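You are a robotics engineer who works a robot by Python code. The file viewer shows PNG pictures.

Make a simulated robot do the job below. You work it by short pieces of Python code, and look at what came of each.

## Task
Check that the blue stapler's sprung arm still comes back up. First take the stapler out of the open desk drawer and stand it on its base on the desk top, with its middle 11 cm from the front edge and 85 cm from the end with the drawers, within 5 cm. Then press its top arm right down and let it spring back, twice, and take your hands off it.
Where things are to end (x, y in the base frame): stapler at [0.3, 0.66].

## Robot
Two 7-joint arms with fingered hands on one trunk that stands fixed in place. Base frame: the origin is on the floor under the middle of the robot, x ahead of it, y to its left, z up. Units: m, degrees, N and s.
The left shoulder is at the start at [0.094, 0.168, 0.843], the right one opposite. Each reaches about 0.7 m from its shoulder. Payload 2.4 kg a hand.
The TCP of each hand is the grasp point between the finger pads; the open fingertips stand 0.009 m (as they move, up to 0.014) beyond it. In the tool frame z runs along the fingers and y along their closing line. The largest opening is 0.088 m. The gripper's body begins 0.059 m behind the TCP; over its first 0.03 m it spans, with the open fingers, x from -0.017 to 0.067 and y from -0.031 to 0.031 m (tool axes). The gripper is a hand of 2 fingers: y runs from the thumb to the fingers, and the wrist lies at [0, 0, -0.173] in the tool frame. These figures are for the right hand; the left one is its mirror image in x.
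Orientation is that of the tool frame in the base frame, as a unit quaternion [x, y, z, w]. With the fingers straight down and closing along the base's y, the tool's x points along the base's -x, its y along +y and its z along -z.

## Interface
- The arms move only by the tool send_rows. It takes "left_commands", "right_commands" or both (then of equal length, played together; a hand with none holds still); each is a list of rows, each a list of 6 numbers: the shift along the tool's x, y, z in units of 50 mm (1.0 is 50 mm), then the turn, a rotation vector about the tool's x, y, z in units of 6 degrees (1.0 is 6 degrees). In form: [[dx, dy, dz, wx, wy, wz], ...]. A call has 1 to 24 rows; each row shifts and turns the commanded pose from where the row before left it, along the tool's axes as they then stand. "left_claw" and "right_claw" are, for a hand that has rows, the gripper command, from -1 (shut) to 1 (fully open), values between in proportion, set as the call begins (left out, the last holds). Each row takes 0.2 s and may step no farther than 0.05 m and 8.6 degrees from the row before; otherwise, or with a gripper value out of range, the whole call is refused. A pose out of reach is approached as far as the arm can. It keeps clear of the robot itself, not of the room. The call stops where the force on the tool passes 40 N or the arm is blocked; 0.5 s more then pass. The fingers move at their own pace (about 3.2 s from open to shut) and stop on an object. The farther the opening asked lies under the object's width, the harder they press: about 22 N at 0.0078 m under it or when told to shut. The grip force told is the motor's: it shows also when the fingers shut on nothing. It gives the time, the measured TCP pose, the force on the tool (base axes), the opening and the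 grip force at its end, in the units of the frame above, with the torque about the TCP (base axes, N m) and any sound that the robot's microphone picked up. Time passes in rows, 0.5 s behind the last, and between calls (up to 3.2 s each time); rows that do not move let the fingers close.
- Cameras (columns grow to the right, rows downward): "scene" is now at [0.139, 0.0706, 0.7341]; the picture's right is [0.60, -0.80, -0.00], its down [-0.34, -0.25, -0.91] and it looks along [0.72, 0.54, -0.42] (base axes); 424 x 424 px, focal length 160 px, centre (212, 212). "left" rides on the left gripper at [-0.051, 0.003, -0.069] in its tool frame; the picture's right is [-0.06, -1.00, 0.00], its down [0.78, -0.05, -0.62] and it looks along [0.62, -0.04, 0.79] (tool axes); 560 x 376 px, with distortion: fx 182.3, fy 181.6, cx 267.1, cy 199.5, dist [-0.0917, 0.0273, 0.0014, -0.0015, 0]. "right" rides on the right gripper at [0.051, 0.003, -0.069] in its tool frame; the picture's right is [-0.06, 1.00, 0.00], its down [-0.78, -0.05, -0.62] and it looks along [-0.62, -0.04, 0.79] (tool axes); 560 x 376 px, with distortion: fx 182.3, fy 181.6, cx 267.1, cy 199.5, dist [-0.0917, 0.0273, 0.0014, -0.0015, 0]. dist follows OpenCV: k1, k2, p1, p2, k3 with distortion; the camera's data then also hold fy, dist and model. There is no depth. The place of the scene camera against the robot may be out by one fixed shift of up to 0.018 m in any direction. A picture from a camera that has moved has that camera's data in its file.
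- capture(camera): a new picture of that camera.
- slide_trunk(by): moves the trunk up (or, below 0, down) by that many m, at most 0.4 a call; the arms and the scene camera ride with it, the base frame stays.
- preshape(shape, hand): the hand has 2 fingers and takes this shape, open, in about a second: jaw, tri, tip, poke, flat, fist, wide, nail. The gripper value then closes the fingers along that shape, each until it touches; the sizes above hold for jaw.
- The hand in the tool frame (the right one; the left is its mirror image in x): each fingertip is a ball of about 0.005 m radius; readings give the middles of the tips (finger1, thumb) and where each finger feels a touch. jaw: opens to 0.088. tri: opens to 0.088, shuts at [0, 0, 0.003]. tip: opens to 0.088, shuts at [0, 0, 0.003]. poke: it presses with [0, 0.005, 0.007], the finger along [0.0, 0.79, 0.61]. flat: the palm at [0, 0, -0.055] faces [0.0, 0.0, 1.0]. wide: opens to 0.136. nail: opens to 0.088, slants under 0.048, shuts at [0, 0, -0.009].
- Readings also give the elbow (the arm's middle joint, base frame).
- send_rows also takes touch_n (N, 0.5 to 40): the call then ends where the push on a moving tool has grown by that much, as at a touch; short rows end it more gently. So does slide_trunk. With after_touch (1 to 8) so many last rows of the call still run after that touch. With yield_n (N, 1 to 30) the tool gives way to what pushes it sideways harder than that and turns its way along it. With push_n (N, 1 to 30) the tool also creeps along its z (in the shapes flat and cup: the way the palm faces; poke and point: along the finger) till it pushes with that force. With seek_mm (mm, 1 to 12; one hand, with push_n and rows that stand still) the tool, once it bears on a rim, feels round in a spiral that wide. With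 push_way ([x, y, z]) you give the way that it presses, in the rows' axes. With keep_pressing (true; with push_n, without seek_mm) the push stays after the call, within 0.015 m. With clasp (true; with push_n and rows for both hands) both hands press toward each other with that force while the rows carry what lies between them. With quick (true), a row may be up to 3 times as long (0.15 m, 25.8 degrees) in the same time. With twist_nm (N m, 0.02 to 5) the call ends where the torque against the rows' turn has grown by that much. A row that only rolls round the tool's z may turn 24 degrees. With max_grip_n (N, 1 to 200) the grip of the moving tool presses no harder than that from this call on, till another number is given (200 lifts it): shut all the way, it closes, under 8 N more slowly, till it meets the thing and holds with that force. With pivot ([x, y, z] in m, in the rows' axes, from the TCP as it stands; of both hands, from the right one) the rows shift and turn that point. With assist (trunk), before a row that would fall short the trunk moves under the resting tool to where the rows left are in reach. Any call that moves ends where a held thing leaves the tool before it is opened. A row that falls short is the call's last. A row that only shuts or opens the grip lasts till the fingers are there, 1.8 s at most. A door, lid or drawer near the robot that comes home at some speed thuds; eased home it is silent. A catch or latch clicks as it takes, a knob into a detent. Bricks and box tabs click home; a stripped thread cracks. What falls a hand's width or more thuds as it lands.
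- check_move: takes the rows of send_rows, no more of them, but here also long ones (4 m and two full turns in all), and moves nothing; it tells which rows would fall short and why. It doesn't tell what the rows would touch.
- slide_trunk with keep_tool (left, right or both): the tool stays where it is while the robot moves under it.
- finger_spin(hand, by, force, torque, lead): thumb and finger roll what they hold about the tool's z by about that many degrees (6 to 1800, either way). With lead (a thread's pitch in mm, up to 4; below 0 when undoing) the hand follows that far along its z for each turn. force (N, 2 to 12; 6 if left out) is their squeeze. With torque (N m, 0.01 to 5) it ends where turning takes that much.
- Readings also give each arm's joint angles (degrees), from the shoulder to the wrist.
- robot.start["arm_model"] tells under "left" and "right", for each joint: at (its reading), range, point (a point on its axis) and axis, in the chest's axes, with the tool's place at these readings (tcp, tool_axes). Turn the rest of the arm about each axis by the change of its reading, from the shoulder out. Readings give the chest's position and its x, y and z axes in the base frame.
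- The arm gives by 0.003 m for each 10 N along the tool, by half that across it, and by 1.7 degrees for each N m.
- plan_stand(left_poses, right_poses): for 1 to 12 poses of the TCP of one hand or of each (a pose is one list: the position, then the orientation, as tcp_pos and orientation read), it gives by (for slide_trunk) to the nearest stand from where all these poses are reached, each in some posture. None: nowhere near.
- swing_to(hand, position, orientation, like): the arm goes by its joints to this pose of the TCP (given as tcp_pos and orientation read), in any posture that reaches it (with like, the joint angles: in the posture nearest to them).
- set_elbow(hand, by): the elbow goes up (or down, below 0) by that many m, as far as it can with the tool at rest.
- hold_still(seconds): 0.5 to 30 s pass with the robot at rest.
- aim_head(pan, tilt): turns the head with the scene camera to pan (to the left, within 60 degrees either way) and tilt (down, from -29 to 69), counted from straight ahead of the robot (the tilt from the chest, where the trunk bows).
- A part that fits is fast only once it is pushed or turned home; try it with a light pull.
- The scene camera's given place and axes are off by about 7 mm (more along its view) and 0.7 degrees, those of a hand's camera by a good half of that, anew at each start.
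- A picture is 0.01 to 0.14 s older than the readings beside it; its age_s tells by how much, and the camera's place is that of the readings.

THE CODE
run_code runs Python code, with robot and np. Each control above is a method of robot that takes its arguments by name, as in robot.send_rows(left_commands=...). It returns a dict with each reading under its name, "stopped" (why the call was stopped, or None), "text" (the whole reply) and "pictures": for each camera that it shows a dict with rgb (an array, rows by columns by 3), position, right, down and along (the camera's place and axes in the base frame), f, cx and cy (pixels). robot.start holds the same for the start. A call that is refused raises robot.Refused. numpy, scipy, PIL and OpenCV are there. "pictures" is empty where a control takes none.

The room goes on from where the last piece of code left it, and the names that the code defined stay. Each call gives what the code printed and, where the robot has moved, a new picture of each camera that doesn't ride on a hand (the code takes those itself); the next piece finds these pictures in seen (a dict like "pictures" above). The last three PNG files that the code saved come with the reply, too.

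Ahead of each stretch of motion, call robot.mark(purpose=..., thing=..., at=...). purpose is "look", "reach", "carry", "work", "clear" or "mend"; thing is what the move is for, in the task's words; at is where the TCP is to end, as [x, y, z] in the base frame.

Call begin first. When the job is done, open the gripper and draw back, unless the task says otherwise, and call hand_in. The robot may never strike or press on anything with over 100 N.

Request:
begin()

```text
The code runs in /workdir/runs/start0.
t: 0.0
left_tcp_pos: [0.2797, 0.3857, 1.0083]
left_orientation: [0.001, 1.0, 0.001, 0.001]
left_wrist_force: [0.1, -0.3, 0.5]
left_moment: [-0.01, -0.01, -0.01]
left_finger_gap: 0.0879
left_grip_force: 0.0
left_shape: jaw
left_fingertips: [[0.0002, 0.0496, 0.0021], [0.0001, -0.0504, 0.0036]]
left_joint angles: [32.5, 142.3, 0.2, 76.8, -40.9, 115.3, -98.8]
left_elbow: [0.0641, 0.3341, 1.0558]
right_tcp_pos: [0.3555, 0.0411, 0.9369]
right_orientation: [0.0, 1.0, -0.001, 0.0]
right_wrist_force: [0.0, 0.2, 1.0]
right_moment: [0.01, 0.01, 0.03]
right_finger_gap: 0.0879
right_grip_force: 0.0
right_shape: jaw
right_fingertips: [[0.0002, 0.0494, 0.0048], [-0.0008, -0.0494, 0.0031]]
right_joint angles: [138.9, 8.0, -69.6, 83.2, 121.1, -115.1, -2.0]
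right_elbow: [0.3188, -0.1819, 0.9909]
trunk travel left (down, up): [-0.077, 0.773]
chest position: [0.0769, 0.0, 0.8487]
chest axes: [[0.9533, -0.0004, -0.302], [0.0, 1.0, -0.0014], [0.302, 0.0013, 0.9533]]
head pan, tilt: [36.9, 24.9]
at 0 s; pictures: scene
```

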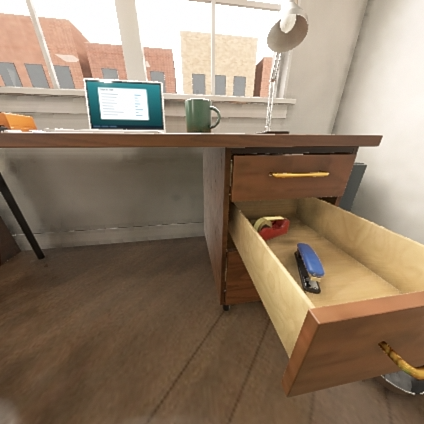

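```python
from PIL import Image
import cv2, json
print({k:(v if k not in('pictures',) else list(v.keys())) for k,v in robot.start.items()})
def save(p,name,s=2):
    im=Image.fromarray(p['rgb']); im=im.resize((im.width*s,im.height*s),Image.LANCZOS); im.save(name)
P={}
for c in ['scene','left','right']:
    r=robot.capture(camera=c)
    p=r['pictures'][c]; P[c]=p
    print(c,{k:v for k,v in p.items() if k!='rgb'})
    save(p,c+'0.png',3 if c=='scene' else 2)
```

```text
{'stopped': None, 'text': 't: 0.0\nleft_tcp_pos: [0.2797, 0.3857, 1.0083]\nleft_orientation: [0.001, 1.0, 0.001, 0.001]\nleft_wrist_force: [0.1, -0.3, 0.5]\nleft_moment: [-0.01, -0.01, -0.01]\nleft_finger_gap: 0.0879\nleft_grip_force: 0.0\nleft_shape: jaw\nleft_fingertips: [[0.0002, 0.0496, 0.0021], [0.0001, -0.0504, 0.0036]]\nleft_joint angles: [32.5, 142.3, 0.2, 76.8, -40.9, 115.3, -98.8]\nleft_elbow: [0.0641, 0.3341, 1.0558]\nright_tcp_pos: [0.3555, 0.0411, 0.9369]\nright_orientation: [0.0, 1.0, -0.001, 0.0]\nright_wrist_force: [0.0, 0.2, 1.0]\nright_moment: [0.01, 0.01, 0.03]\nright_finger_gap: 0.0879\nright_grip_force: 0.0\nright_shape: jaw\nright_fingertips: [[0.0002, 0.0494, 0.0048], [-0.0008, -0.0494, 0.0031]]\nright_joint angles: [138.9, 8.0, -69.6, 83.2, 121.1, -115.1, -2.0]\nright_elbow: [0.3188, -0.1819, 0.9909]\ntrunk travel left (down, up): [-0.077, 0.773]\nchest position: [0.0769, 0.0, 0.8487]\nchest axes: [[0.9533, -0.0004, -0.302], [0.0, 1.0, -0.0014], [0.302, 0.0013, 0.9533]]\nhead pan, tilt: [36.9, 24.9]', 't': 0.0, 'left_tcp_pos': [0.2797, 0.3857, 1.0083], 'left_orientation': [0.001, 1.0, 0.001, 0.001], 'left_wrist_force': [0.1, -0.3, 0.5], 'left_moment': [-0.01, -0.01, -0.01], 'left_finger_gap': 0.0879, 'left_grip_force': 0.0, 'left_shape': 'jaw', 'left_fingertips': [[0.0002, 0.0496,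 0.0021], [0.0001, -0.0504, 0.0036]], 'left_joint angles': [32.5, 142.3, 0.2, 76.8, -40.9, 115.3, -98.8], 'left_elbow': [0.0641, 0.3341, 1.0558], 'right_tcp_pos': [0.3555, 0.0411, 0.9369], 'right_orientation': [0.0, 1.0, -0.001, 0.0], 'right_wrist_force': [0.0, 0.2, 1.0], 'right_moment': [0.01, 0.01, 0.03], 'right_finger_gap': 0.0879, 'right_grip_force': 0.0, 'right_shape': 'jaw', 'right_fingertips': [[0.0002, 0.0494, 0.0048], [-0.0008, -0.0494, 0.0031]], 'right_joint angles': [138.9, 8.0, -69.6, 83.2, 121.1, -115.1, -2.0], 'right_elbow': [0.3188, -0.1819, 0.9909], 'trunk travel left (down, up)': [-0.077, 0.773], 'chest position': [0.0769, 0.0, 0.8487], 'chest axes': [[0.9533, -0.0004, -0.302], [0.0, 1.0, -0.0014], [0.302, 0.0013, 0.9533]], 'head pan, tilt': [36.9, 24.9], 'pictures': ['scene', 'right', 'left'], 'arm_model': {'left': {'at': [32.51, 142.26, 0.16, 76.77, -40.87, 115.34, -98.77], 'range': [[-66.0, 170.0], [-23.0, 147.0], [-147.0, 147.0], [2.0, 144.0], [-164.0, 164.0], [-115.0, 115.0], [-172.0, 172.0]], 'point': [[0.0168, 0.1026, -0.0001], [0.0167, 0.1666, -0.0001], [-0.018, 0.2162, 0.054], [-0.0758, 0.3318, 0.1949], [-0.035, 0.3591, 0.2637], [0.0872, 0.3824, 0.3791], [0.1039, 0.3826, 0.3267]], 'axis': [[0.0004, -1.0, -0.0013], [0.8413, -0.0004, 0.5406], [0.4278, -0.611, -0.6661], [0.3329, 0.7916, -0.5124], [-0.7201, -0.1373, -0.6801], [-0.1465, 0.9882, -0.0444], [-0.3047, -0.0024, 0.9525]], 'slides': [False, False, False, False, False, False, False], 'tcp': [0.1399, 0.3828, 0.2142], 'tool_axes': [[-0.9525, -0.0005, -0.3047], [-0.0012, 1.0, 0.0021], [0.3047, 0.0024, -0.9525]]}, 'right': {'at': [138.87, 8.01, -69.62, 83.17, 121.1, -115.13, -2.04], 'range': [[-66.0, 170.0], [-23.0, 147.0], [-147.0, 147.0], [2.0, 144.0], [-164.0, 164.0], [-115.0, 115.0], [-172.0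, 172.0]], 'point': [[0.0169, -0.1049, -0.0004], [0.0169, -0.169, -0.0005], [0.0695, -0.1804, 0.0602], [0.1874, -0.1814, 0.2108], [0.1977, -0.116, 0.2632], [0.1808, 0.0375, 0.3336], [0.1976, 0.0375, 0.2812]], 'axis': [[0.0004, -1.0, -0.0013], [0.7556, 0.0012, -0.655], [0.6487, -0.1401, 0.748], [-0.7399, -0.346, 0.5769], [-0.0996, 0.9045, 0.4147], [0.9519, -0.0348, 0.3045], [0.3047, 0.0008, -0.9524]], 'slides': [False, False, False, False, False, False, False], 'tcp': [0.2336, 0.0376, 0.1688], 'tool_axes': [[-0.9524, -0.0007, -0.3047], [-0.0009, 1.0, 0.0005], [0.3047, 0.0008, -0.9524]]}}}
scene {'position': array([0.139 , 0.0706, 0.7341]), 'right': array([ 0.6006, -0.7996, -0.0011]), 'down': array([-0.3401, -0.2542, -0.9054]), 'along': array([ 0.7236,  0.5441, -0.4246]), 'f': 160.4, 'cx': 212.0, 'cy': 212.0, 'age_s': 0.041}
left {'position': array([0.3316, 0.3896, 1.0772]), 'right': array([ 6.24e-02, -9.98e-01,  2.00e-04]), 'down': array([-0.7849, -0.0489,  0.6177]), 'along': array([-0.6165, -0.0387, -0.7864]), 'f': 182.3, 'cx': 267.1, 'cy': 199.5, 'fy': 181.6, 'dist': array([-0.0917,  0.0273,  0.0014, -0.0015,  0.    ]), 'model': 'radial', 'age_s': 0.042}
right {'position': array([0.3049, 0.0424, 1.0057]), 'right': array([ 0.0606,  0.9981, -0.001 ]), 'down': array([ 0.7848, -0.047 ,  0.6179]), 'along': array([ 0.6166, -0.0382, -0.7863]), 'f': 182.3, 'cx': 267.1, 'cy': 199.5, 'fy': 181.6, 'dist': array([-0.0917,  0.0273,  0.0014, -0.0015,  0.    ]), 'model': 'radial', 'age_s': 0.029}
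at 0 s; pictures: scene0.png, left0.png, right0.png
```

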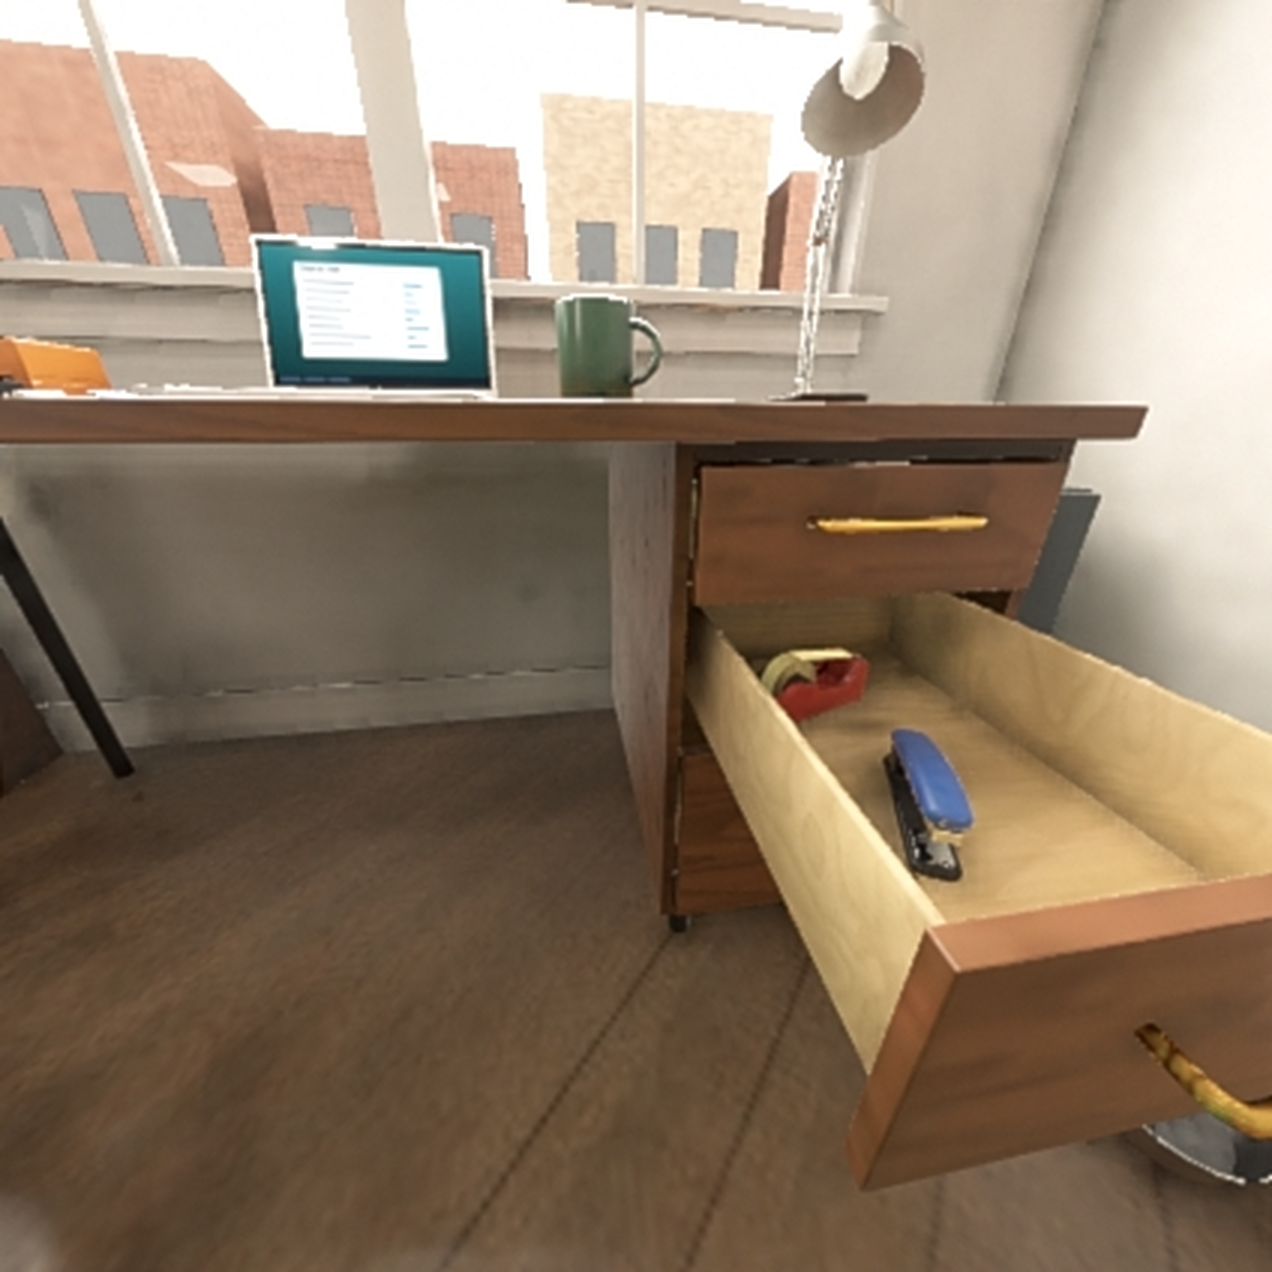

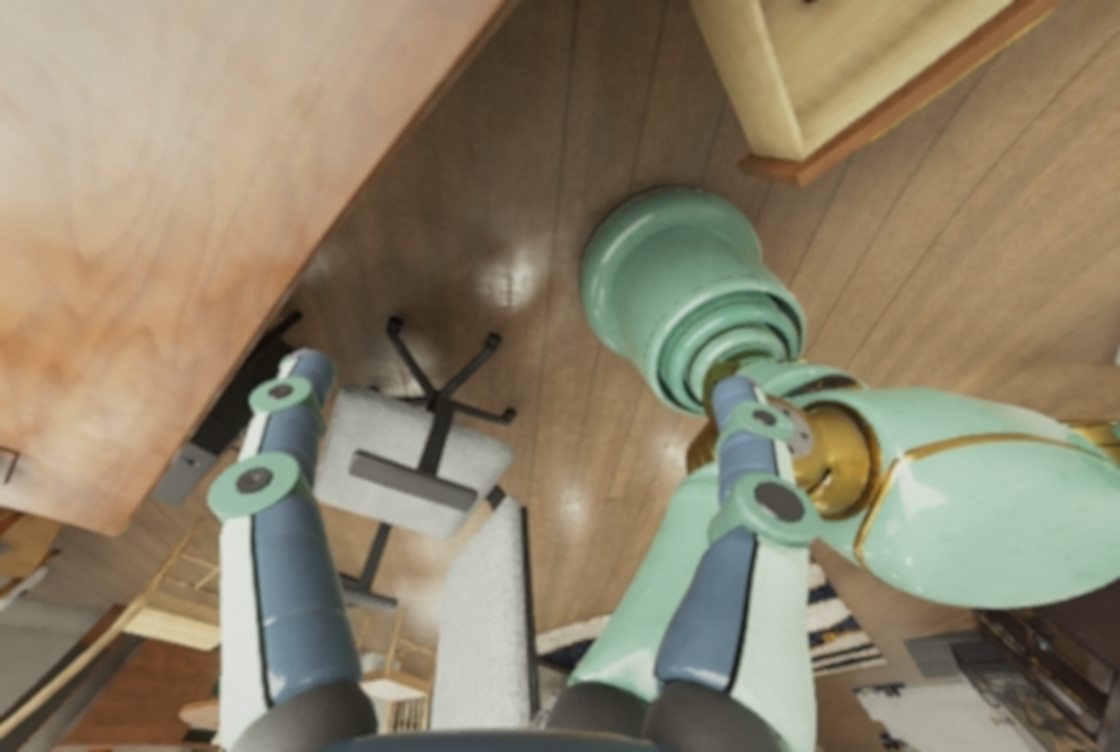

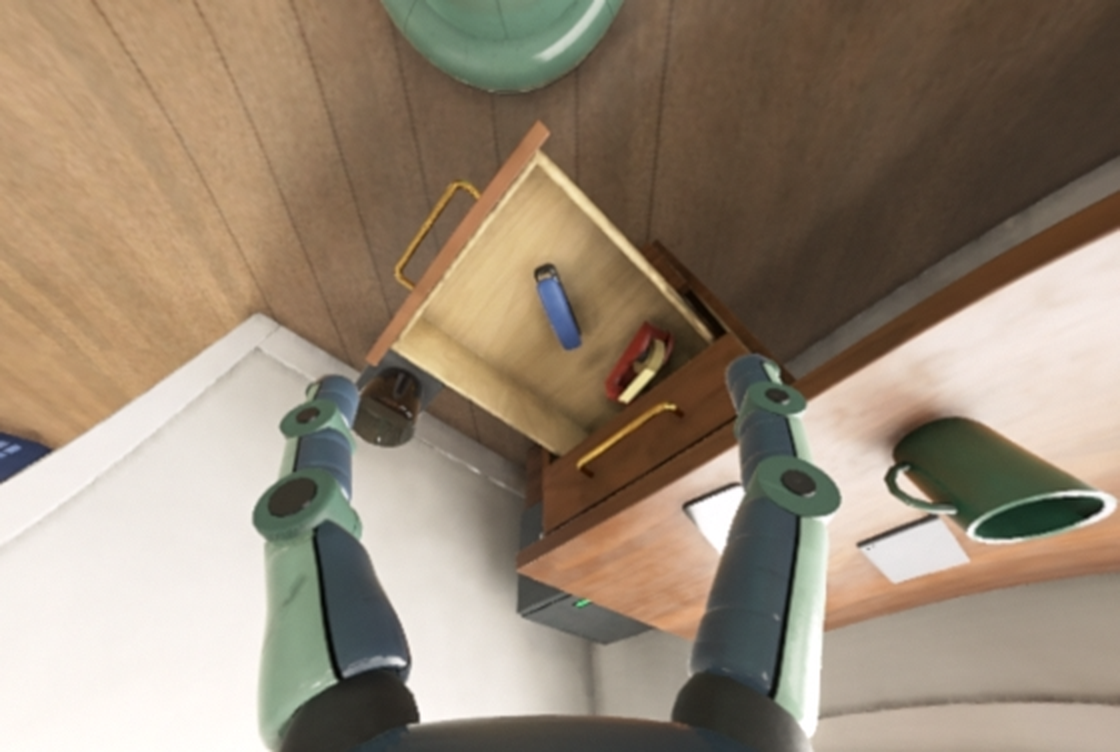

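```python
from scipy.spatial.transform import Rotation as Rot
def Kd(p):
    K=np.array([[p['f'],0,p['cx']],[0,p.get('fy',p['f']),p['cy']],[0,0,1.]])
    return K,np.array(p.get('dist',np.zeros(5)),float)
def Rc(p): return np.array([p['right'],p['down'],p['along']],float).T
def ray(p,u,v):
    K,d=Kd(p)
    n=cv2.undistortPointsIter(np.array([[[u,v]]],float),K,d,None,None,(cv2.TERM_CRITERIA_COUNT|cv2.TERM_CRITERIA_EPS,100,1e-9))[0,0]
    r=Rc(p)@np.array([n[0],n[1],1]); return np.array(p['position'],float),r/np.linalg.norm(r)
def proj(p,X):
    K,d=Kd(p); X=np.atleast_2d(np.array(X,float))
    Xc=(X-p['position'])@Rc(p)
    return cv2.projectPoints(Xc,np.zeros(3),np.zeros(3),K,d)[0][:,0]
def onz(p,u,v,z):
    o,r=ray(p,u,v); return o+r*(z-o[2])/r[2]
def tri(*obs):
    A=np.zeros((3,3));b=np.zeros(3);L=[]
    for p,u,v in obs:
        o,r=ray(p,u,v);M=np.eye(3)-np.outer(r,r);A+=M;b+=M@o;L.append((o,M))
    X=np.linalg.solve(A,b);return X.round(4),[round(float(np.linalg.norm(M@(X-o))),4) for o,M in L]
def crop(p,box,name,s=8,grid=10):
    x0,y0,x1,y1=box
    im=cv2.resize(p['rgb'][y0:y1,x0:x1],None,fx=s,fy=s,interpolation=cv2.INTER_CUBIC).copy()
    for x in range((x0//grid+1)*grid,x1,grid):
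        X=int((x-x0+.5)*s); cv2.line(im,(X,0),(X,8),(255,255,0),1); cv2.putText(im,str(x),(X-12,20),0,.4,(255,255,0),1)
    for y in range((y0//grid+1)*grid,y1,grid):
        Y=int((y-y0+.5)*s); cv2.line(im,(0,Y),(8,Y),(255,255,0),1); cv2.putText(im,str(y),(10,Y+4),0,.4,(255,255,0),1)
    for x in range((x0//grid+1)*grid,x1,grid):
        for y in range((y0//grid+1)*grid,y1,grid):
            cv2.circle(im,(int((x-x0+.5)*s),int((y-y0+.5)*s)),1,(0,255,255),-1)
    Image.fromarray(im).save(name)
crop(P['scene'],(240,200,350,320),'a.png',8)
crop(P['right'],(240,100,350,210),'b.png',8)
S,R0,L0=P['scene'],P['right'],P['left']
print('front left top corner',tri((S,930/3,930/3),(R0,549/2,133/2)))
print('front left top corner outer',tri((S,958/3,971/3),(R0,539/2,121/2),(L0,802/2,186/2)))
print('desk corner',tri((S,1147/3,406/3),(R0,518/2,570/2)))
print('stapler back',tri((S,905/3,732/3),(R0,572/2,347/2)))
print('stapler front',tri((S,957/3,823/3),(R0,546/2,281/2)))
print('mug top',tri((S,595/3,299/3),(R0,1040/2,515/2)))
```

```text
front left top corner (array([0.31  , 0.0544, 0.5452]), [0.0031, 0.0031])
front left top corner outer (array([0.2977, 0.042 , 0.5536]), [0.0052, 0.0058, 0.0064])
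desk corner (array([ 0.847 , -0.015 ,  0.7373]), [0.0004, 0.0004])
stapler back (array([0.6428, 0.0923, 0.4261]), [0.0019, 0.0019])
stapler front (array([0.5083, 0.043 , 0.4456]), [0.0052, 0.0052])
mug top (array([0.5882, 0.4604, 0.8375]), [0.0, 0.0])
at 0 s; pictures: a.png, b.png
```

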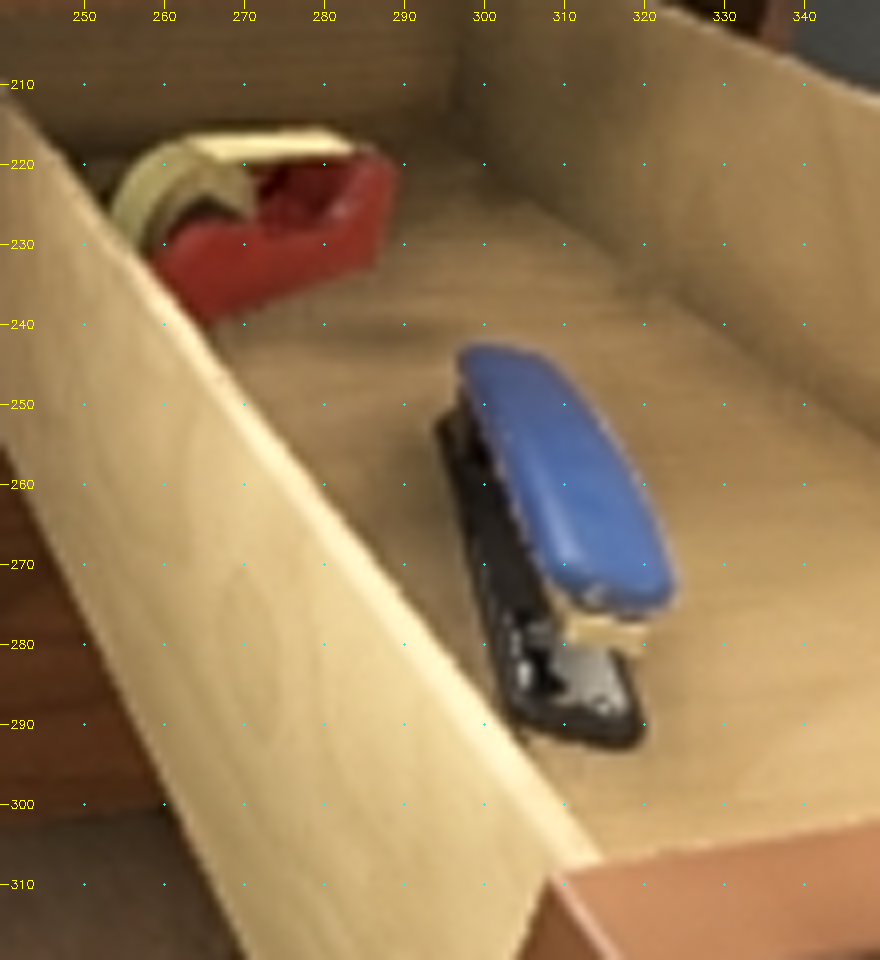

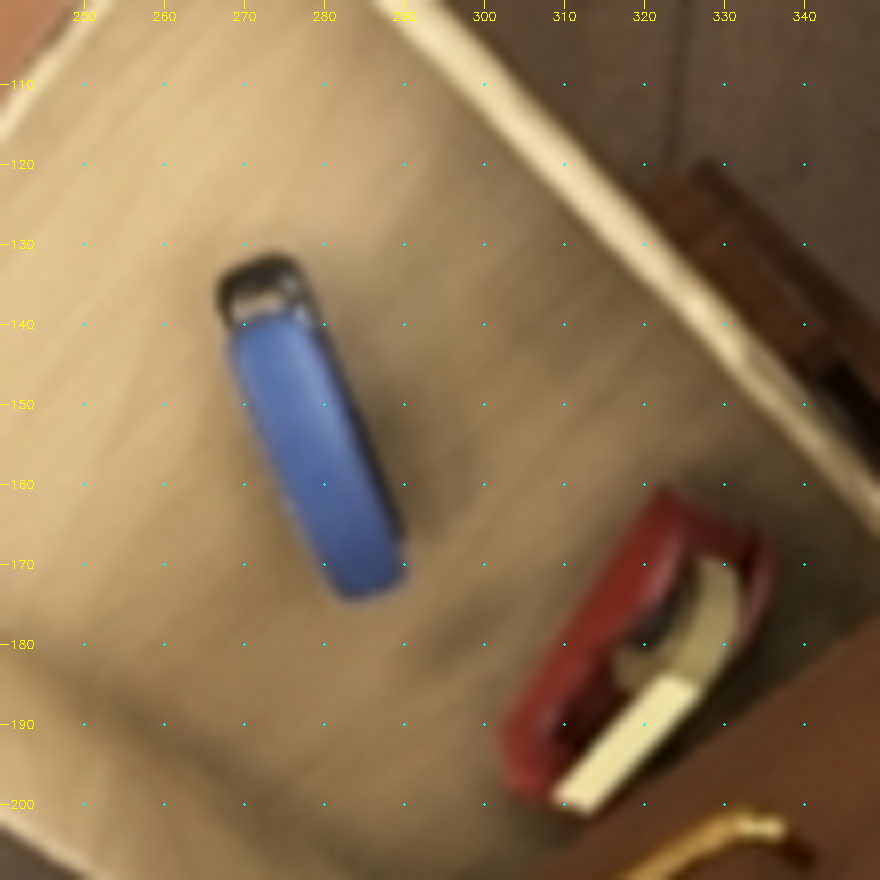

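```python
np.set_printoptions(precision=4,suppress=True)
print('base front mid',tri((S,312.5,292),(R0,271,132)))
print('cap front mid',tri((S,317,274),(R0,273,139.5)))
print('cap rear mid',tri((S,302,242.5),(R0,286,174)))
print('tape tip',tri((S,283,217),(R0,311,200)))
for z in (0.737,):
    E=[onz(R0,518/2,570/2,z),onz(R0,700/2,464/2,z),onz(R0,900/2,343/2,z),onz(R0,1118/2,210/2,z),onz(L0,505/2,0,z),onz(L0,300/2,265/2,z),onz(L0,120/2,537/2,z)]
    print(np.array(E))
print('drawer rim',[onz(R0,u/2,v/2,0.535) for u,v in [(540,155),(720,335),(395,348),(553,455)]])
print('handle',tri((S,815/3,524/3),(R0,672/2,404/2)),tri((S,985/3,520/3),(R0,578/2,466/2)))
print('target in L',proj(L0,[0.3,0.66,0.737])*2,'in S',proj(S,[0.3,0.66,0.737])*3)
def ori(yaw,tilt=0):
    # fingers down; tilt>0 leans fingers toward the yaw direction
    return Rot.from_euler('z',yaw,degrees=True)*Rot.from_euler('y',-tilt,degrees=True)*Rot.from_quat([0,1,0,0])
for t in (0,10,20,30):
    q=ori(20,t).as_quat()
    r=robot.plan_stand(left_poses=[[0.58,0.068,0.415,*q]])
    print(t,ori(20,t).as_matrix()[:,2],r['text'] if r else r)
for y in (-17,20,46,70):
    q=ori(y,0).as_quat()
    r=robot.plan_stand(left_poses=[[0.3,0.66,0.76,*q],[0.3,0.66,0.86,*q]])
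    print(y,r['text'] if r else r)
```

```text
base front mid (array([0.4968, 0.0408, 0.3973]), [0.0024, 0.0024])
cap front mid (array([0.5051, 0.045 , 0.4465]), [0.0032, 0.0032])
cap rear mid (array([0.641 , 0.0921, 0.4328]), [0.0023, 0.0023])
tape tip (array([0.7537, 0.1858, 0.4495]), [0.0008, 0.0008])
[[ 0.8477 -0.0155  0.737 ]
 [ 0.6192  0.209   0.737 ]
 [ 0.4707  0.36    0.737 ]
 [ 0.3747  0.4357  0.737 ]
 [ 0.402   0.4128  0.737 ]
 [ 0.2139  0.6052  0.737 ]
 [-0.3118  1.1274  0.737 ]]
drawer rim [array([0.331 , 0.0471, 0.535 ]), array([0.5697, 0.301 , 0.535 ]), array([ 0.564 , -0.1826,  0.535 ]), array([0.8097, 0.0466, 0.535 ])]
handle (array([0.6154, 0.2097, 0.6341]), [0.0029, 0.0029]) (array([0.7284, 0.0828, 0.6358]), [0.0001, 0.0001])
target in L [[201.8073 158.5371]] in S [[222.5383 407.2911]]
0 [ 0.  0. -1.] by: None
10 [ 0.1632  0.0594 -0.9848] by: None
20 [ 0.3214  0.117  -0.9397] by: None
30 [ 0.4698  0.171  -0.866 ] by: None
-17 by: None
20 by: None
46 by: None
70 by: None
at 0 s; pictures: scene
```

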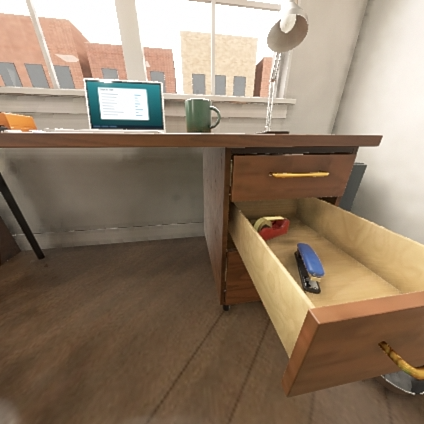

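```python
print(robot.plan_stand(left_poses=[[0.2797, 0.3857, 1.0083,0,1,0,0]]))
print(robot.plan_stand(left_poses=[[0.3, 0.4, 0.8,0,1,0,0]]))
def fl(a): return [float(x) for x in a]
for hand in ('left','right'):
  for flip in (0,180):
    for t in (0,15,30,45):
        q=(ori(20,t)*Rot.from_euler('z',flip,degrees=True)).as_quat()
        r=robot.plan_stand(**{hand+'_poses':[fl([0.575,0.068,0.42,*q])]})
        print(hand,flip,t,r['text'])
for flip in (0,180):
  for y in (20,46,70,90):
    for t in (0,15,30,45):
        q=(ori(y,t)*Rot.from_euler('z',flip,degrees=True)).as_quat()
        r=robot.plan_stand(left_poses=[fl([0.3,0.66,0.765,*q])])
        print('place',flip,y,t,r['text'])
```

```text
{'stopped': None, 'text': 'by: 0.1', 'by': 0.1, 'pictures': {}}
{'stopped': None, 'text': 'by: 0.0', 'by': 0.0, 'pictures': {}}
left 0 0 by: None
left 0 15 by: None
left 0 30 by: None
left 0 45 by: 0.0
left 180 0 by: None
left 180 15 by: None
left 180 30 by: None
left 180 45 by: 0.0
right 0 0 by: None
right 0 15 by: None
right 0 30 by: None
right 0 45 by: None
right 180 0 by: None
right 180 15 by: None
right 180 30 by: None
right 180 45 by: None
place 0 20 0 by: None
place 0 20 15 by: None
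place 0 20 30 by: 0.0
place 0 20 45 by: 0.0
place 0 46 0 by: None
place 0 46 15 by: None
place 0 46 30 by: 0.0
place 0 46 45 by: 0.0
place 0 70 0 by: None
place 0 70 15 by: None
place 0 70 30 by: 0.0
place 0 70 45 by: 0.0
place 0 90 0 by: None
place 0 90 15 by: None
place 0 90 30 by: 0.0
place 0 90 45 by: 0.0
place 180 20 0 by: None
place 180 20 15 by: None
place 180 20 30 by: 0.0
place 180 20 45 by: 0.0
place 180 46 0 by: None
place 180 46 15 by: None
place 180 46 30 by: 0.0
place 180 46 45 by: 0.0
place 180 70 0 by: None
place 180 70 15 by: None
place 180 70 30 by: 0.0
place 180 70 45 by: 0.0
place 180 90 0 by: None
place 180 90 15 by: None
place 180 90 30 by: 0.0
place 180 90 45 by: 0.0
at 0 s; pictures: scene
```

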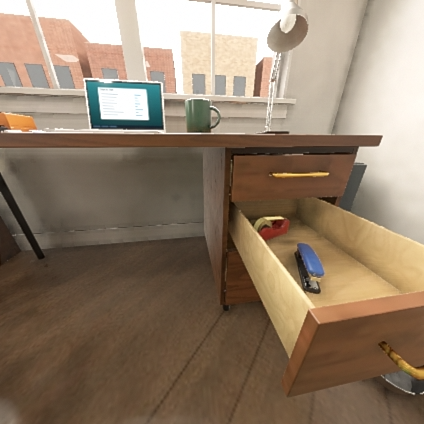

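```python
from scipy.optimize import least_squares
from scipy.spatial.transform import Slerp
AM=robot.start['arm_model']
st=robot.start
def fk(q,chest=None,hand='left'):
    m=AM[hand]; chest=chest or (np.array(st['chest position']),np.array(st['chest axes']).T)
    Rr=np.eye(3);t=np.zeros(3);pts=[]
    for i in range(7):
        p=np.array(m['point'][i]);a=np.array(m['axis'][i]);a=a/np.linalg.norm(a)
        pts.append(Rr@p+t)
        Ri=Rot.from_rotvec(a*np.radians(q[i]-m['at'][i])).as_matrix()
        t=t+Rr@(p-Ri@p);Rr=Rr@Ri
    tcp=Rr@np.array(m['tcp'])+t; T=Rr@np.array(m['tool_axes']).T
    c,C=chest
    return c+C@tcp,C@T,[c+C@p for p in pts]
print(fk(st['left_joint angles']))
def pose(r,hand='left'): return np.array(r[hand+'_tcp_pos']),Rot.from_quat(r[hand+'_orientation'])
def rows_from(poses):
    out=[]
    for (p0,r0),(p1,r1) in zip(poses[:-1],poses[1:]):
        out.append(fl([*(r0.inv().apply(np.array(p1)-p0)/0.05),*(np.degrees((r0.inv()*r1).as_rotvec())/6)]))
    return out
def line(a,b,n):
    s=Slerp([0,1],Rot.concatenate([a[1],b[1]]))
    return [(np.array(a[0])+(np.array(b[0])-a[0])*k/n,s(k/n)) for k in range(n+1)]
cur=pose(st)
for flip in (0,180):
  for t in (20,30,35,40,45):
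    g=(np.array([0.575,0.068,0.42]),ori(20,t)*Rot.from_euler('z',flip,degrees=True))
    pre=(g[0]+[-0.1,-0.0,0.2],g[1])
    r=robot.check_move(left_commands=rows_from(line(cur,pre,10)+line(pre,g,5)[1:]))
    print(flip,t,r)
```

```text
13, 14, 15 (row 10: joint 1, 2 at its end (1 is at the shoulder); short by 0.025 m and 1.0 degrees; another posture of the arm reaches the last pose; with assist the robot looks for a place from which the rows are in reach)\nleft fingertips at the last pose, as now bent (base frame): [[0.558, 0.113, 0.418], [0.592, 0.02, 0.418]]', 'left hand would fall short': 'row 10, 11, 12, 13, 14, 15 (row 10: joint 1, 2 at its end (1 is at the shoulder); short by 0.025 m and 1.0 degrees; another posture of the arm reaches the last pose; with assist the robot looks for a place from which the rows are in reach)', 'left fingertips at the last pose, as now bent (base frame)': [[0.558, 0.113, 0.418], [0.592, 0.02, 0.418]], 'pictures': {}}
0 30 {'stopped': None, 'text': 'left hand would fall short: row 10, 11, 12, 13, 14, 15 (row 10: joint 1, 2 at its end (1 is at the shoulder); short by 0.03 m and 2.0 degrees; another posture of the arm reaches the last pose; with assist the robot looks for a place from which the rows are in reach)\nleft fingertips at the last pose, as now bent (base frame): [[0.559, 0.114, 0.418], [0.593, 0.021, 0.418]]', 'left hand would fall short': 'row 10, 11, 12, 13, 14, 15 (row 10: joint 1, 2 at its end (1 is at the shoulder); short by 0.03 m and 2.0 degrees; another posture of the arm reaches the last pose; with assist the robot looks for a place from which the rows are in reach)', 'left fingertips at the last pose, as now bent (base frame)': [[0.559, 0.114, 0.418], [0.593, 0.021, 0.418]], 'pictures': {}}
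0 35 {'stopped': None, 'text': 'left hand would fall short: row 10, 11, 12, 13, 14, 15 (row 10: joint 1, 2 at its end (1 is at the shoulder); short by 0.034 m and 3.0 degrees; another posture of the arm reaches the last pose; with assist the robot looks for a place from which the rows are in reach)\nleft fingertips at the last pose, as now bent (base frame): [[0.558, 0.114, 0.418], [0.592, 0.021, 0.418]]', 'left hand would fall short': 'row 10, 11, 12, 13, 14, 15 (row 10: joint 1, 2 at its end (1 is at the shoulder); short by 0.034 m and 3.0 degrees; another posture of the arm reaches the last pose; with assist the robot looks for a place from which the rows are in reach)', 'left fingertips at the last pose, as now bent (base frame)': [[0.558, 0.114, 0.418], [0.592, 0.021, 0.418]], 'pictures': {}}
0 40 {'stopped': None, 'text': 'left hand would fall short: row 10, 11, 12, 13, 14, 15 (row 10: joint 1, 2 at its end (1 is at the shoulder); short by 0.039 m and 3.0 degrees; another posture of the arm reaches the last pose; with assist the robot looks for a place from which the rows are in reach)\nleft fingertips at the last pose, as now bent (base frame): [[0.558, 0.113, 0.418], [0.592, 0.02, 0.418]]', 'left hand would fall short': 'row 10, 11, 12, 13, 14, 15 (row 10: joint 1, 2 at its end (1 is at the shoulder); short by 0.039 m and 3.0 degrees; another posture of the arm reaches the last pose; with assist the robot looks for a place from which the rows are in reach)', 'left fingertips at the last pose, as now bent (base frame)': [[0.558, 0.113, 0.418], [0.592, 0.02, 0.418]], 'pictures': {}}
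0 45 {'stopped': None, 'text': 'left hand would fall short: row 10, 11, 12, 13, 14, 15 (row 10: joint 1, 2 at its end (1 is at the shoulder); short by 0.045 m and 4.0 degrees; another posture of the arm reaches the last pose; with assist the robot looks for a place from which the rows are in reach)\nleft fingertips at the last pose, as now bent (base frame): [[0.559, 0.114, 0.418], [0.593, 0.021, 0.418]]', 'left hand would fall short': 'row 10, 11, 12, 13, 14, 15 (row 10: joint 1, 2 at its end (1 is at the shoulder); short by 0.045 m and 4.0 degrees; another posture of the arm reaches the last pose; with assist the robot looks for a place from which the rows are in reach)', 'left fingertips at the last pose, as now bent (base frame)': [[0.559, 0.114, 0.418], [0.593, 0.021, 0.418]], 'pictures': {}}
180 20 {'stopped': None, 'text': 'left hand would fall short: row 10, 11, 12, 13, 14, 15 (row 10: joint 1, 2 at its end (1 is at the shoulder); short by 0.031 m and 9.0 degrees; another posture of the arm reaches the last pose; with assist the robot looks for a place from which the rows are in reach)\nleft fingertips at the last pose, as now bent (base frame): [[0.592, 0.021, 0.418], [0.558, 0.114, 0.418]]', 'left hand would fall short': 'row 10, 11, 12, 13, 14, 15 (row 10: joint 1, 2 at its end (1 is at the shoulder); short by 0.031 m and 9.0 degrees; another posture of the arm reaches the last pose; with assist the robot looks for a place from which the rows are in reach)', 'left fingertips at the last pose, as now bent (base frame)': [[0.592, 0.021, 0.418], [0.558, 0.114, 0.418]], 'pictures': {}}
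180 30 {'stopped': None, 'text': 'left hand would fall short: row 7, 8, 9, 10, 11, 12, 13, 14, 15 (row 7: the arm would meet the other arm; short by 0.036 m and 11.0 degrees; another posture of the arm reaches the last pose; with assist the robot looks for a place from which the rows are in reach)\nleft fingertips at the last pose, as now bent (base frame): [[0.592, 0.021, 0.418], [0.558, 0.114, 0.418]]', 'left hand would fall short': 'row 7, 8, 9, 10, 11, 12, 13, 14, 15 (row 7: the arm would meet the other arm; short by 0.036 m and 11.0 degrees; another posture of the arm reaches the last pose; with assist the robot looks for a place from which the rows are in reach)', 'left fingertips at the last pose, as now bent (base frame)': [[0.592, 0.021, 0.418], [0.558, 0.114, 0.418]], 'pictures': {}}
180 35 {'stopped': None, 'text': 'left hand would fall short: row 7, 8, 9, 10, 11, 12, 13, 14, 15 (row 7: the arm would meet the other arm; short by 0.052 m and 15.0 degrees; another posture of the arm reaches the last pose; with assist the robot looks for a place from which the rows are in reach)\nleft fingertips at the last pose, as now bent (base frame): [[0.592, 0.021, 0.418], [0.558, 0.114, 0.418]]', 'left hand would fall short': 'row 7, 8, 9, 10, 11, 12, 13, 14, 15 (row 7: the arm would meet the other arm; short by 0.052 m and 15.0 degrees; another posture of the arm reaches the last pose; with assist the robot looks for a place from which the rows are in reach)', 'left fingertips at the last pose, as now bent (base frame)': [[0.592, 0.021, 0.418], [0.558, 0.114, 0.418]], 'pictures': {}}
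180 40 {'stopped': None, 'text': 'left hand would fall short: row 6, 7, 8, 9, 10, 11, 12, 13, 14, 15 (row 6: the arm would meet the other arm; short by 0.01 m and 3.0 degrees; another posture of the arm reaches the last pose; with assist the robot looks for a place from which the rows are in reach)\nleft fingertips at the last pose, as now bent (base frame): [[0.592, 0.022, 0.418], [0.558, 0.115, 0.418]]', 'left hand would fall short': 'row 6, 7, 8, 9, 10, 11, 12, 13, 14, 15 (row 6: the arm would meet the other arm; short by 0.01 m and 3.0 degrees; another posture of the arm reaches the last pose; with assist the robot looks for a place from which the rows are in reach)', 'left fingertips at the last pose, as now bent (base frame)': [[0.592, 0.022, 0.418], [0.558, 0.115, 0.418]], 'pictures': {}}
180 45 {'stopped': None, 'text': 'left hand would fall short: row 6, 7, 8, 9, 10, 11, 12, 13, 14, 15 (row 6: the arm would meet the other arm; short by 0.021 m and 6.0 degrees; another posture of the arm reaches the last pose; with assist the robot looks for a place from which the rows are in reach)\nleft fingertips at the last pose, as now bent (base frame): [[0.593, 0.022, 0.418], [0.559, 0.115, 0.418]]', 'left hand would fall short': 'row 6, 7, 8, 9, 10, 11, 12, 13, 14, 15 (row 6: the arm would meet the other arm; short by 0.021 m and 6.0 degrees; another posture of the arm reaches the last pose; with assist the robot looks for a place from which the rows are in reach)', 'left fingertips at the last pose, as now bent (base frame)': [[0.593, 0.022, 0.418], [0.559, 0.115, 0.418]], 'pictures': {}}
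at 0 s; pictures: scene
```

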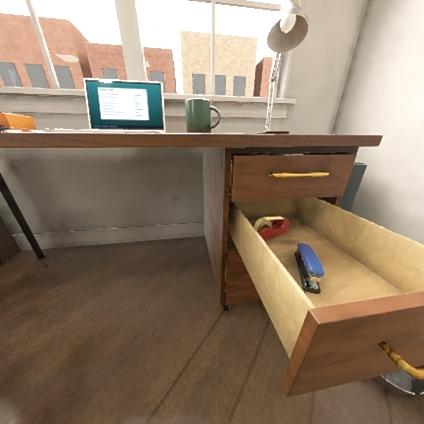

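```python
RNG=np.array(AM['left']['range'])
def ik(p,R,q0,chest=None,hand='left',w=0.0002,margin=2):
    Rm=R.as_matrix()
    def f(q):
        t,T,_=fk(q,chest,hand)
        return np.r_[(t-p)*10,Rot.from_matrix(T@Rm.T).as_rotvec()*2,w*(q-np.array(q0))]
    s=least_squares(f,np.clip(q0,RNG[:,0]+margin+.1,RNG[:,1]-margin-.1),bounds=(RNG[:,0]+margin,RNG[:,1]-margin))
    return s.x,np.linalg.norm(s.fun[:3])/10,np.degrees(np.linalg.norm(s.fun[3:6])/2)
t,T,pts=fk(st['left_joint angles']);print(t,pts[1],pts[3],pts[5])
print('zero',fk(np.zeros(7)))
for flip in (0,180):
  for t in (20,30,40):
    R=ori(20,t)*Rot.from_euler('z',flip,degrees=True)
    for q0 in ([60,0,0,30,0,0,0],[70,0,-70,30,0,0,0],[70,0,70,30,0,0,0]):
        q,e,a=ik(np.array([0.575,0.068,0.42]),R,q0)
        _,_,pts=fk(q)
        print(flip,t,q.round(0),round(e,4),round(a,1),'elb',pts[3],'wr',pts[5],round(np.linalg.norm(pts[5]-pts[1]),3))
```

```text
[0.2751 0.3829 1.0103] [0.0928 0.1666 0.8433] [0.0635 0.3319 1.0571] [0.2746 0.3824 1.1834]
zero (array([-0.1141,  0.1665,  0.1819]), array([[ 0.0001,  0.9544, -0.2984],
       [ 1.0001, -0.0001,  0.    ],
       [-0.    , -0.2985, -0.9545]]), [array([0.0929, 0.1026, 0.8434]), array([0.0928, 0.1666, 0.8434]), array([0.0686, 0.1666, 0.7659]), array([0.0384, 0.1665, 0.5771]), array([-0.0117,  0.1666,  0.509 ]), array([-0.0624,  0.1666,  0.3471]), array([-0.0787,  0.1665,  0.2946])])
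0 20 [ 60. -18.  14.  34. -34. -58. 122.] 0.0 0.0 elb [0.2876 0.0899 0.6699] wr [0.5193 0.0479 0.5827] 0.514
0 20 [  89.   -4. -145.   34.  -76.   37.  -19.] 0.0 0.0 elb [0.3414 0.1305 0.7393] wr [0.5193 0.0477 0.5827] 0.514
0 20 [ 74. -14.  26.   4. -49. -47. 134.] 0.0058 1.0 elb [0.3286 0.1114 0.7198] wr [0.5268 0.0452 0.5805] 0.522
0 30 [ 51. -21.  13.  45. -42. -51. 123.] 0.0 0.0 elb [0.2575 0.0755 0.6473] wr [0.4936 0.0386 0.5699] 0.502
0 30 [  91.   -3. -145.   45. -105.   36.    9.] 0.0 0.0 elb [0.3452 0.1376 0.7464] wr [0.4936 0.0384 0.5699] 0.502
0 30 [ 51. -21.  13.  45. -42. -51. 123.] 0.0 0.0 elb [0.2576 0.0755 0.6473] wr [0.4936 0.0386 0.5699] 0.502
0 40 [ 69. -18.  59.   4.  60.  35. -14.] 0.0208 3.0 elb [0.309  0.1034 0.6911] wr [0.4907 0.016  0.5414] 0.522
0 40 [ 68. -18.  24.   4.  95.  36. -14.] 0.0208 3.0 elb [0.3116 0.0956 0.6984] wr [0.4907 0.016  0.5414] 0.522
0 40 [ 77. -21. 145.  15. -32.  29.  -4.] 0.022 3.0 elb [0.3031 0.0845 0.6918] wr [0.4921 0.0171 0.5408] 0.523
180 20 [ 61.  -8. -21.  34.  -5. -62. -46.] 0.0 0.0 elb [0.2938 0.1195 0.6665] wr [0.5194 0.0478 0.5827] 0.514
180 20 [ 69.   1. -64.  34.  31. -59. -31.] 0.0 0.0 elb [0.312  0.1469 0.6837] wr [0.5194 0.0478 0.5827] 0.514
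180 20 [ 61. -21.  26.  34. -44. -56. -61.] 0.0 0.0 elb [0.2882 0.0809 0.6749] wr [0.5194 0.0477 0.5827] 0.514
180 30 [ 53.  -6. -26.  45. -13. -59. -39.] 0.0 0.0 elb [0.2697 0.127  0.6407] wr [0.4937 0.0384 0.5699] 0.502
180 30 [ 66.   6. -72.  45.  21. -58. -17.] 0.0 0.0 elb [0.3033 0.1669 0.6713] wr [0.4937 0.0384 0.5699] 0.502
180 30 [ 51. -21.  13.  45. -42. -51. -57.] 0.0 0.0 elb [0.2577 0.0755 0.6474] wr [0.4937 0.0384 0.5699] 0.502
180 40 [ 48.  -6. -28.  49. -25. -54. -31.] 0.0 0.0 elb [0.2506 0.1269 0.6256] wr [0.4705 0.03   0.5526] 0.496
180 40 [ 63.   7. -74.  49.   6. -57.  -6.] 0.0 0.0 elb [0.2927 0.1717 0.6591] wr [0.4705 0.0299 0.5527] 0.496
180 40 [ 45. -21.   8.  49. -49. -44. -49.] 0.0 0.0 elb [0.2363 0.0733 0.6322] wr [0.4705 0.03   0.5526] 0.496
at 0 s; pictures: none, as the robot has not moved
```

```python
nrm=np.array([0.70,0.714,0]); print([round(float(nrm@e),3) for e in E])
q_now=np.array(st['left_joint angles'])
_,_,rp=fk(st['right_joint angles'],hand='right'); print('right',rp[3],rp[5])
def segd(a,b,c,d):
    s=np.linspace(0,1,20)[:,None];A=a+(b-a)*s;B=c+(d-c)*s
    return np.min(np.linalg.norm(A[:,None]-B[None],axis=2))
def sim(q1,q0=q_now):
    a=fk(q0)[0];b=fk(q1)[0]
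    for s in np.linspace(0,1,11):
        q=q0+(q1-q0)*s;t,T,pts=fk(q)
        cam=t+T@[-0.067,0,-0.07]
        rt=np.array(st['right_tcp_pos'])
        d=min(segd(t,pts[5],rt,rp[5]),segd(pts[3],pts[5],rt,rp[5]))
        print(round(s,1),'tcp',t.round(3),'n',round(nrm@t,3),'camn',round(nrm@cam,3),'elb',pts[3].round(2),'z',T[:,2].round(2),'dR',round(d,3),'dev',round(segd(t,t,a,b),2))
for P1 in ([0.51,0.06,0.58],[0.43,0.2,0.75]):
  for q0 in ([70,30,-90,90,-130,70,-20],[50,40,-60,90,-130,80,-40]):
    q,e,a=ik(np.array(P1),ori(20,30),q0);print(P1,q.round(0),e,a);sim(q)
```

```text
[0.582, 0.583, 0.587, 0.573, 0.576, 0.582, 0.587]
right [ 0.3191 -0.1812  0.9934] [0.3497 0.0379 1.1122]
[0.51, 0.06, 0.58] [  83.   26.  -83.   99. -142.   91.    2.] 3.57556514151572e-06 0.0013389821251548275
0.0 tcp [0.275 0.383 1.01 ] n 0.466 camn 0.513 elb [0.06 0.33 1.06] z [ 0.  0. -1.] dR 0.352 dev 0.0
0.1 tcp [0.269 0.444 0.946] n 0.505 camn 0.567 elb [0.06 0.37 1.02] z [-0.03 -0.05 -1.  ] dR 0.412 dev 0.09
0.2 tcp [0.272 0.481 0.869] n 0.534 camn 0.605 elb [0.06 0.41 0.97] z [-0.08 -0.09 -0.99] dR 0.449 dev 0.17
0.3 tcp [0.287 0.492 0.788] n 0.552 camn 0.629 elb [0.08 0.43 0.92] z [-0.15 -0.11 -0.98] dR 0.458 dev 0.22
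0.4 tcp [0.312 0.479 0.712] n 0.561 camn 0.641 elb [0.1  0.44 0.87] z [-0.21 -0.1  -0.97] dR 0.448 dev 0.26
0.5 tcp [0.347 0.445 0.648] n 0.561 camn 0.64 elb [0.14 0.43 0.82] z [-0.24 -0.05 -0.97] dR 0.425 dev 0.27
0.6 tcp [0.388 0.393 0.599] n 0.552 camn 0.627 elb [0.18 0.42 0.78] z [-0.22  0.04 -0.97] dR 0.389 dev 0.26
0.7 tcp [0.43  0.326 0.568] n 0.533 camn 0.599 elb [0.22 0.39 0.76] z [-0.14  0.14 -0.98] dR 0.343 dev 0.22
0.8 tcp [0.469 0.246 0.555] n 0.504 camn 0.556 elb [0.26 0.35 0.74] z [ 0.02  0.21 -0.98] dR 0.292 dev 0.16
0.9 tcp [0.497 0.156 0.56 ] n 0.46 camn 0.496 elb [0.3  0.31 0.74] z [ 0.23  0.23 -0.94] dR 0.247 dev 0.09
1.0 tcp [0.51 0.06 0.58] n 0.4 camn 0.421 elb [0.33 0.26 0.74] z [ 0.47  0.17 -0.87] dR 0.214 dev 0.0
[0.51, 0.06, 0.58] [  67.   21.  -61.   99. -157.   99.  -13.] 3.831817599423522e-06 0.0019062535586111156
0.0 tcp [0.275 0.383 1.01 ] n 0.466 camn 0.513 elb [0.06 0.33 1.06] z [ 0.  0. -1.] dR 0.352 dev 0.0
0.1 tcp [0.273 0.443 0.946] n 0.507 camn 0.567 elb [0.06 0.38 1.02] z [-0.05 -0.03 -1.  ] dR 0.41 dev 0.09
0.2 tcp [0.277 0.48  0.87 ] n 0.537 camn 0.606 elb [0.07 0.41 0.97] z [-0.12 -0.05 -0.99] dR 0.442 dev 0.16
0.3 tcp [0.291 0.495 0.791] n 0.557 camn 0.631 elb [0.09 0.43 0.91] z [-0.19 -0.05 -0.98] dR 0.451 dev 0.22
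0.4 tcp [0.314 0.486 0.715] n 0.567 camn 0.643 elb [0.11 0.44 0.86] z [-0.25 -0.02 -0.97] dR 0.443 dev 0.26
0.5 tcp [0.345 0.456 0.648] n 0.567 camn 0.643 elb [0.14 0.43 0.81] z [-0.27  0.04 -0.96] dR 0.423 dev 0.28
0.6 tcp [0.383 0.407 0.595] n 0.559 camn 0.629 elb [0.17 0.41 0.77] z [-0.24  0.12 -0.96] dR 0.392 dev 0.27
0.7 tcp [0.424 0.341 0.559] n 0.54 camn 0.601 elb [0.21 0.38 0.73] z [-0.15  0.2  -0.97] dR 0.351 dev 0.24
0.8 tcp [0.463 0.259 0.544] n 0.509 camn 0.558 elb [0.24 0.34 0.7 ] z [ 0.02  0.25 -0.97] dR 0.303 dev 0.18
0.9 tcp [0.495 0.163 0.551] n 0.463 camn 0.497 elb [0.28 0.29 0.69] z [ 0.23  0.25 -0.94] dR 0.257 dev 0.1
1.0 tcp [0.51 0.06 0.58] n 0.4 camn 0.421 elb [0.3  0.24 0.68] z [ 0.47  0.17 -0.87] dR 0.22 dev 0.0
[0.43, 0.2, 0.75] [ 100.   61.  -67.  132. -113.  103.   -6.] 8.670360846979713e-06 0.000659746080393367
0.0 tcp [0.275 0.383 1.01 ] n 0.466 camn 0.513 elb [0.06 0.33 1.06] z [ 0.  0. -1.] dR 0.352 dev 0.0
0.1 tcp [0.26  0.421 0.964] n 0.483 camn 0.54 elb [0.05 0.36 1.03] z [-0.03 -0.03 -1.  ] dR 0.392 dev 0.06
0.2 tcp [0.256 0.443 0.913] n 0.495 camn 0.561 elb [0.04 0.39 0.99] z [-0.06 -0.05 -1.  ] dR 0.415 dev 0.11
0.3 tcp [0.262 0.451 0.862] n 0.505 camn 0.575 elb [0.05 0.41 0.95] z [-0.1  -0.06 -0.99] dR 0.423 dev 0.15
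0.4 tcp [0.278 0.444 0.815] n 0.512 camn 0.583 elb [0.06 0.43 0.92] z [-0.11 -0.05 -0.99] dR 0.414 dev 0.17
0.5 tcp [0.303 0.425 0.777] n 0.515 camn 0.585 elb [0.08 0.43 0.89] z [-0.11 -0.01 -0.99] dR 0.387 dev 0.18
0.6 tcp [0.333 0.395 0.75 ] n 0.515 camn 0.58 elb [0.11 0.44 0.86] z [-0.07  0.04 -1.  ] dR 0.347 dev 0.16
0.7 tcp [0.364 0.355 0.734] n 0.509 camn 0.566 elb [0.14 0.43 0.84] z [ 0.02  0.1  -0.99] dR 0.298 dev 0.14
0.8 tcp [0.393 0.308 0.73 ] n 0.495 camn 0.543 elb [0.18 0.43 0.83] z [ 0.14  0.15 -0.98] dR 0.244 dev 0.1
0.9 tcp [0.416 0.256 0.736] n 0.474 camn 0.508 elb [0.21 0.41 0.83] z [ 0.3   0.18 -0.94] dR 0.187 dev 0.05
1.0 tcp [0.43 0.2  0.75] n 0.444 camn 0.465 elb [0.25 0.39 0.83] z [ 0.47  0.17 -0.87] dR 0.135 dev 0.0
[0.43, 0.2, 0.75] [  84.   55.  -48.  132. -118.  113.  -11.] 1.1010624474675387e-05 0.002419947437512
0.0 tcp [0.275 0.383 1.01 ] n 0.466 camn 0.513 elb [0.06 0.33 1.06] z [ 0.  0. -1.] dR 0.352 dev 0.0
0.1 tcp [0.264 0.417 0.963] n 0.483 camn 0.54 elb [0.05 0.36 1.03] z [-0.05 -0.02 -1.  ] dR 0.388 dev 0.06
0.2 tcp [0.261 0.438 0.913] n 0.496 camn 0.56 elb [0.05 0.39 0.99] z [-0.1  -0.04 -0.99] dR 0.408 dev 0.11
0.3 tcp [0.268 0.445 0.864] n 0.505 camn 0.574 elb [0.06 0.41 0.95] z [-0.15 -0.03 -0.99] dR 0.414 dev 0.14
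0.4 tcp [0.283 0.44  0.819] n 0.512 camn 0.582 elb [0.07 0.43 0.92] z [-0.17 -0.01 -0.99] dR 0.403 dev 0.16
0.5 tcp [0.305 0.423 0.781] n 0.515 camn 0.583 elb [0.09 0.44 0.88] z [-0.16  0.04 -0.99] dR 0.375 dev 0.17
0.6 tcp [0.333 0.395 0.752] n 0.515 camn 0.578 elb [0.12 0.44 0.85] z [-0.11  0.1  -0.99] dR 0.337 dev 0.16
0.7 tcp [0.363 0.357 0.735] n 0.509 camn 0.564 elb [0.15 0.43 0.83] z [-0.02  0.15 -0.99] dR 0.291 dev 0.14
0.8 tcp [0.391 0.311 0.729] n 0.496 camn 0.541 elb [0.18 0.42 0.81] z [ 0.12  0.2  -0.97] dR 0.24 dev 0.1
0.9 tcp [0.415 0.258 0.735] n 0.475 camn 0.508 elb [0.22 0.4  0.8 ] z [ 0.29  0.21 -0.94] dR 0.186 dev 0.06
1.0 tcp [0.43 0.2  0.75] n 0.444 camn 0.465 elb [0.26 0.38 0.79] z [ 0.47  0.17 -0.87] dR 0.135 dev 0.0
at 0 s; pictures: none, as the robot has not moved
```

```python
from scipy.interpolate import CubicSpline, PchipInterpolator
def curve(wps,n,ease=0.35):
    Pp=np.array([w[0] for w in wps],float); Rs=Rot.concatenate([w[1] for w in wps])
    ang=[np.degrees((Rs[i].inv()*Rs[i+1]).magnitude()) for i in range(len(wps)-1)]
    d=np.r_[0,np.cumsum(np.maximum(np.linalg.norm(np.diff(Pp,axis=0),axis=1),np.array(ang)/8.6*0.05))]
    cs=PchipInterpolator(d,Pp); sl=Slerp(d,Rs)
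    u=np.linspace(0,1,n+1); u=(1-ease)*u+ease*(1-np.cos(np.pi*u))/2
    return [(cs(min(x*d[-1],d[-1])),sl(min(x*d[-1],d[-1]))) for x in u]
def chk(poses):
    rows=rows_from(poses); a=np.array(rows)
    r=robot.check_move(left_commands=rows)
    return 'max step %.2f %.2f | '%(np.linalg.norm(a[:,:3],axis=1).max(),np.linalg.norm(a[:,3:],axis=1).max())+r['text'].split('\nleft fingertips')[0]
G=(np.array([0.575,0.068,0.425]),ori(20,30))
pre=(np.array([0.515,0.05,0.57]),ori(20,30))
for v1,o1 in [([0.26,0.38,0.75],ori(0,0)),([0.22,0.42,0.7],ori(0,0)),([0.18,0.46,0.7],ori(0,0)),([0.28,0.34,0.68],ori(5,0)),([0.32,0.3,0.72],ori(5,5)),([0.26,0.38,0.66],ori(20,0))]:
    w=[cur,(np.array(v1),o1),(np.array([0.41,0.17,0.62]),ori(20,18)),pre]
    print(v1,chk(curve(w,19)+line(pre,G,5)[1:]))
```

```text
[0.26, 0.38, 0.75] max step 1.09 0.70 | every row is in reach
[0.22, 0.42, 0.7] max step 1.27 0.70 | every row is in reach
[0.18, 0.46, 0.7] max step 1.39 0.65 | every row is in reach
[0.28, 0.34, 0.68] max step 1.06 0.80 | every row is in reach
[0.32, 0.3, 0.72] max step 0.88 0.73 | left hand would fall short: row 17, 18, 19, 20, 21, 22, 23, 24 (row 17: joint 1, 2 at its end (1 is at the shoulder); short by 0.023 m and 2.0 degrees; another posture of the arm reaches the last pose; with assist the robot looks for a place from which the rows are in reach)
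[0.26, 0.38, 0.66] max step 1.21 0.56 | every row is in reach
at 0 s; pictures: scene
```

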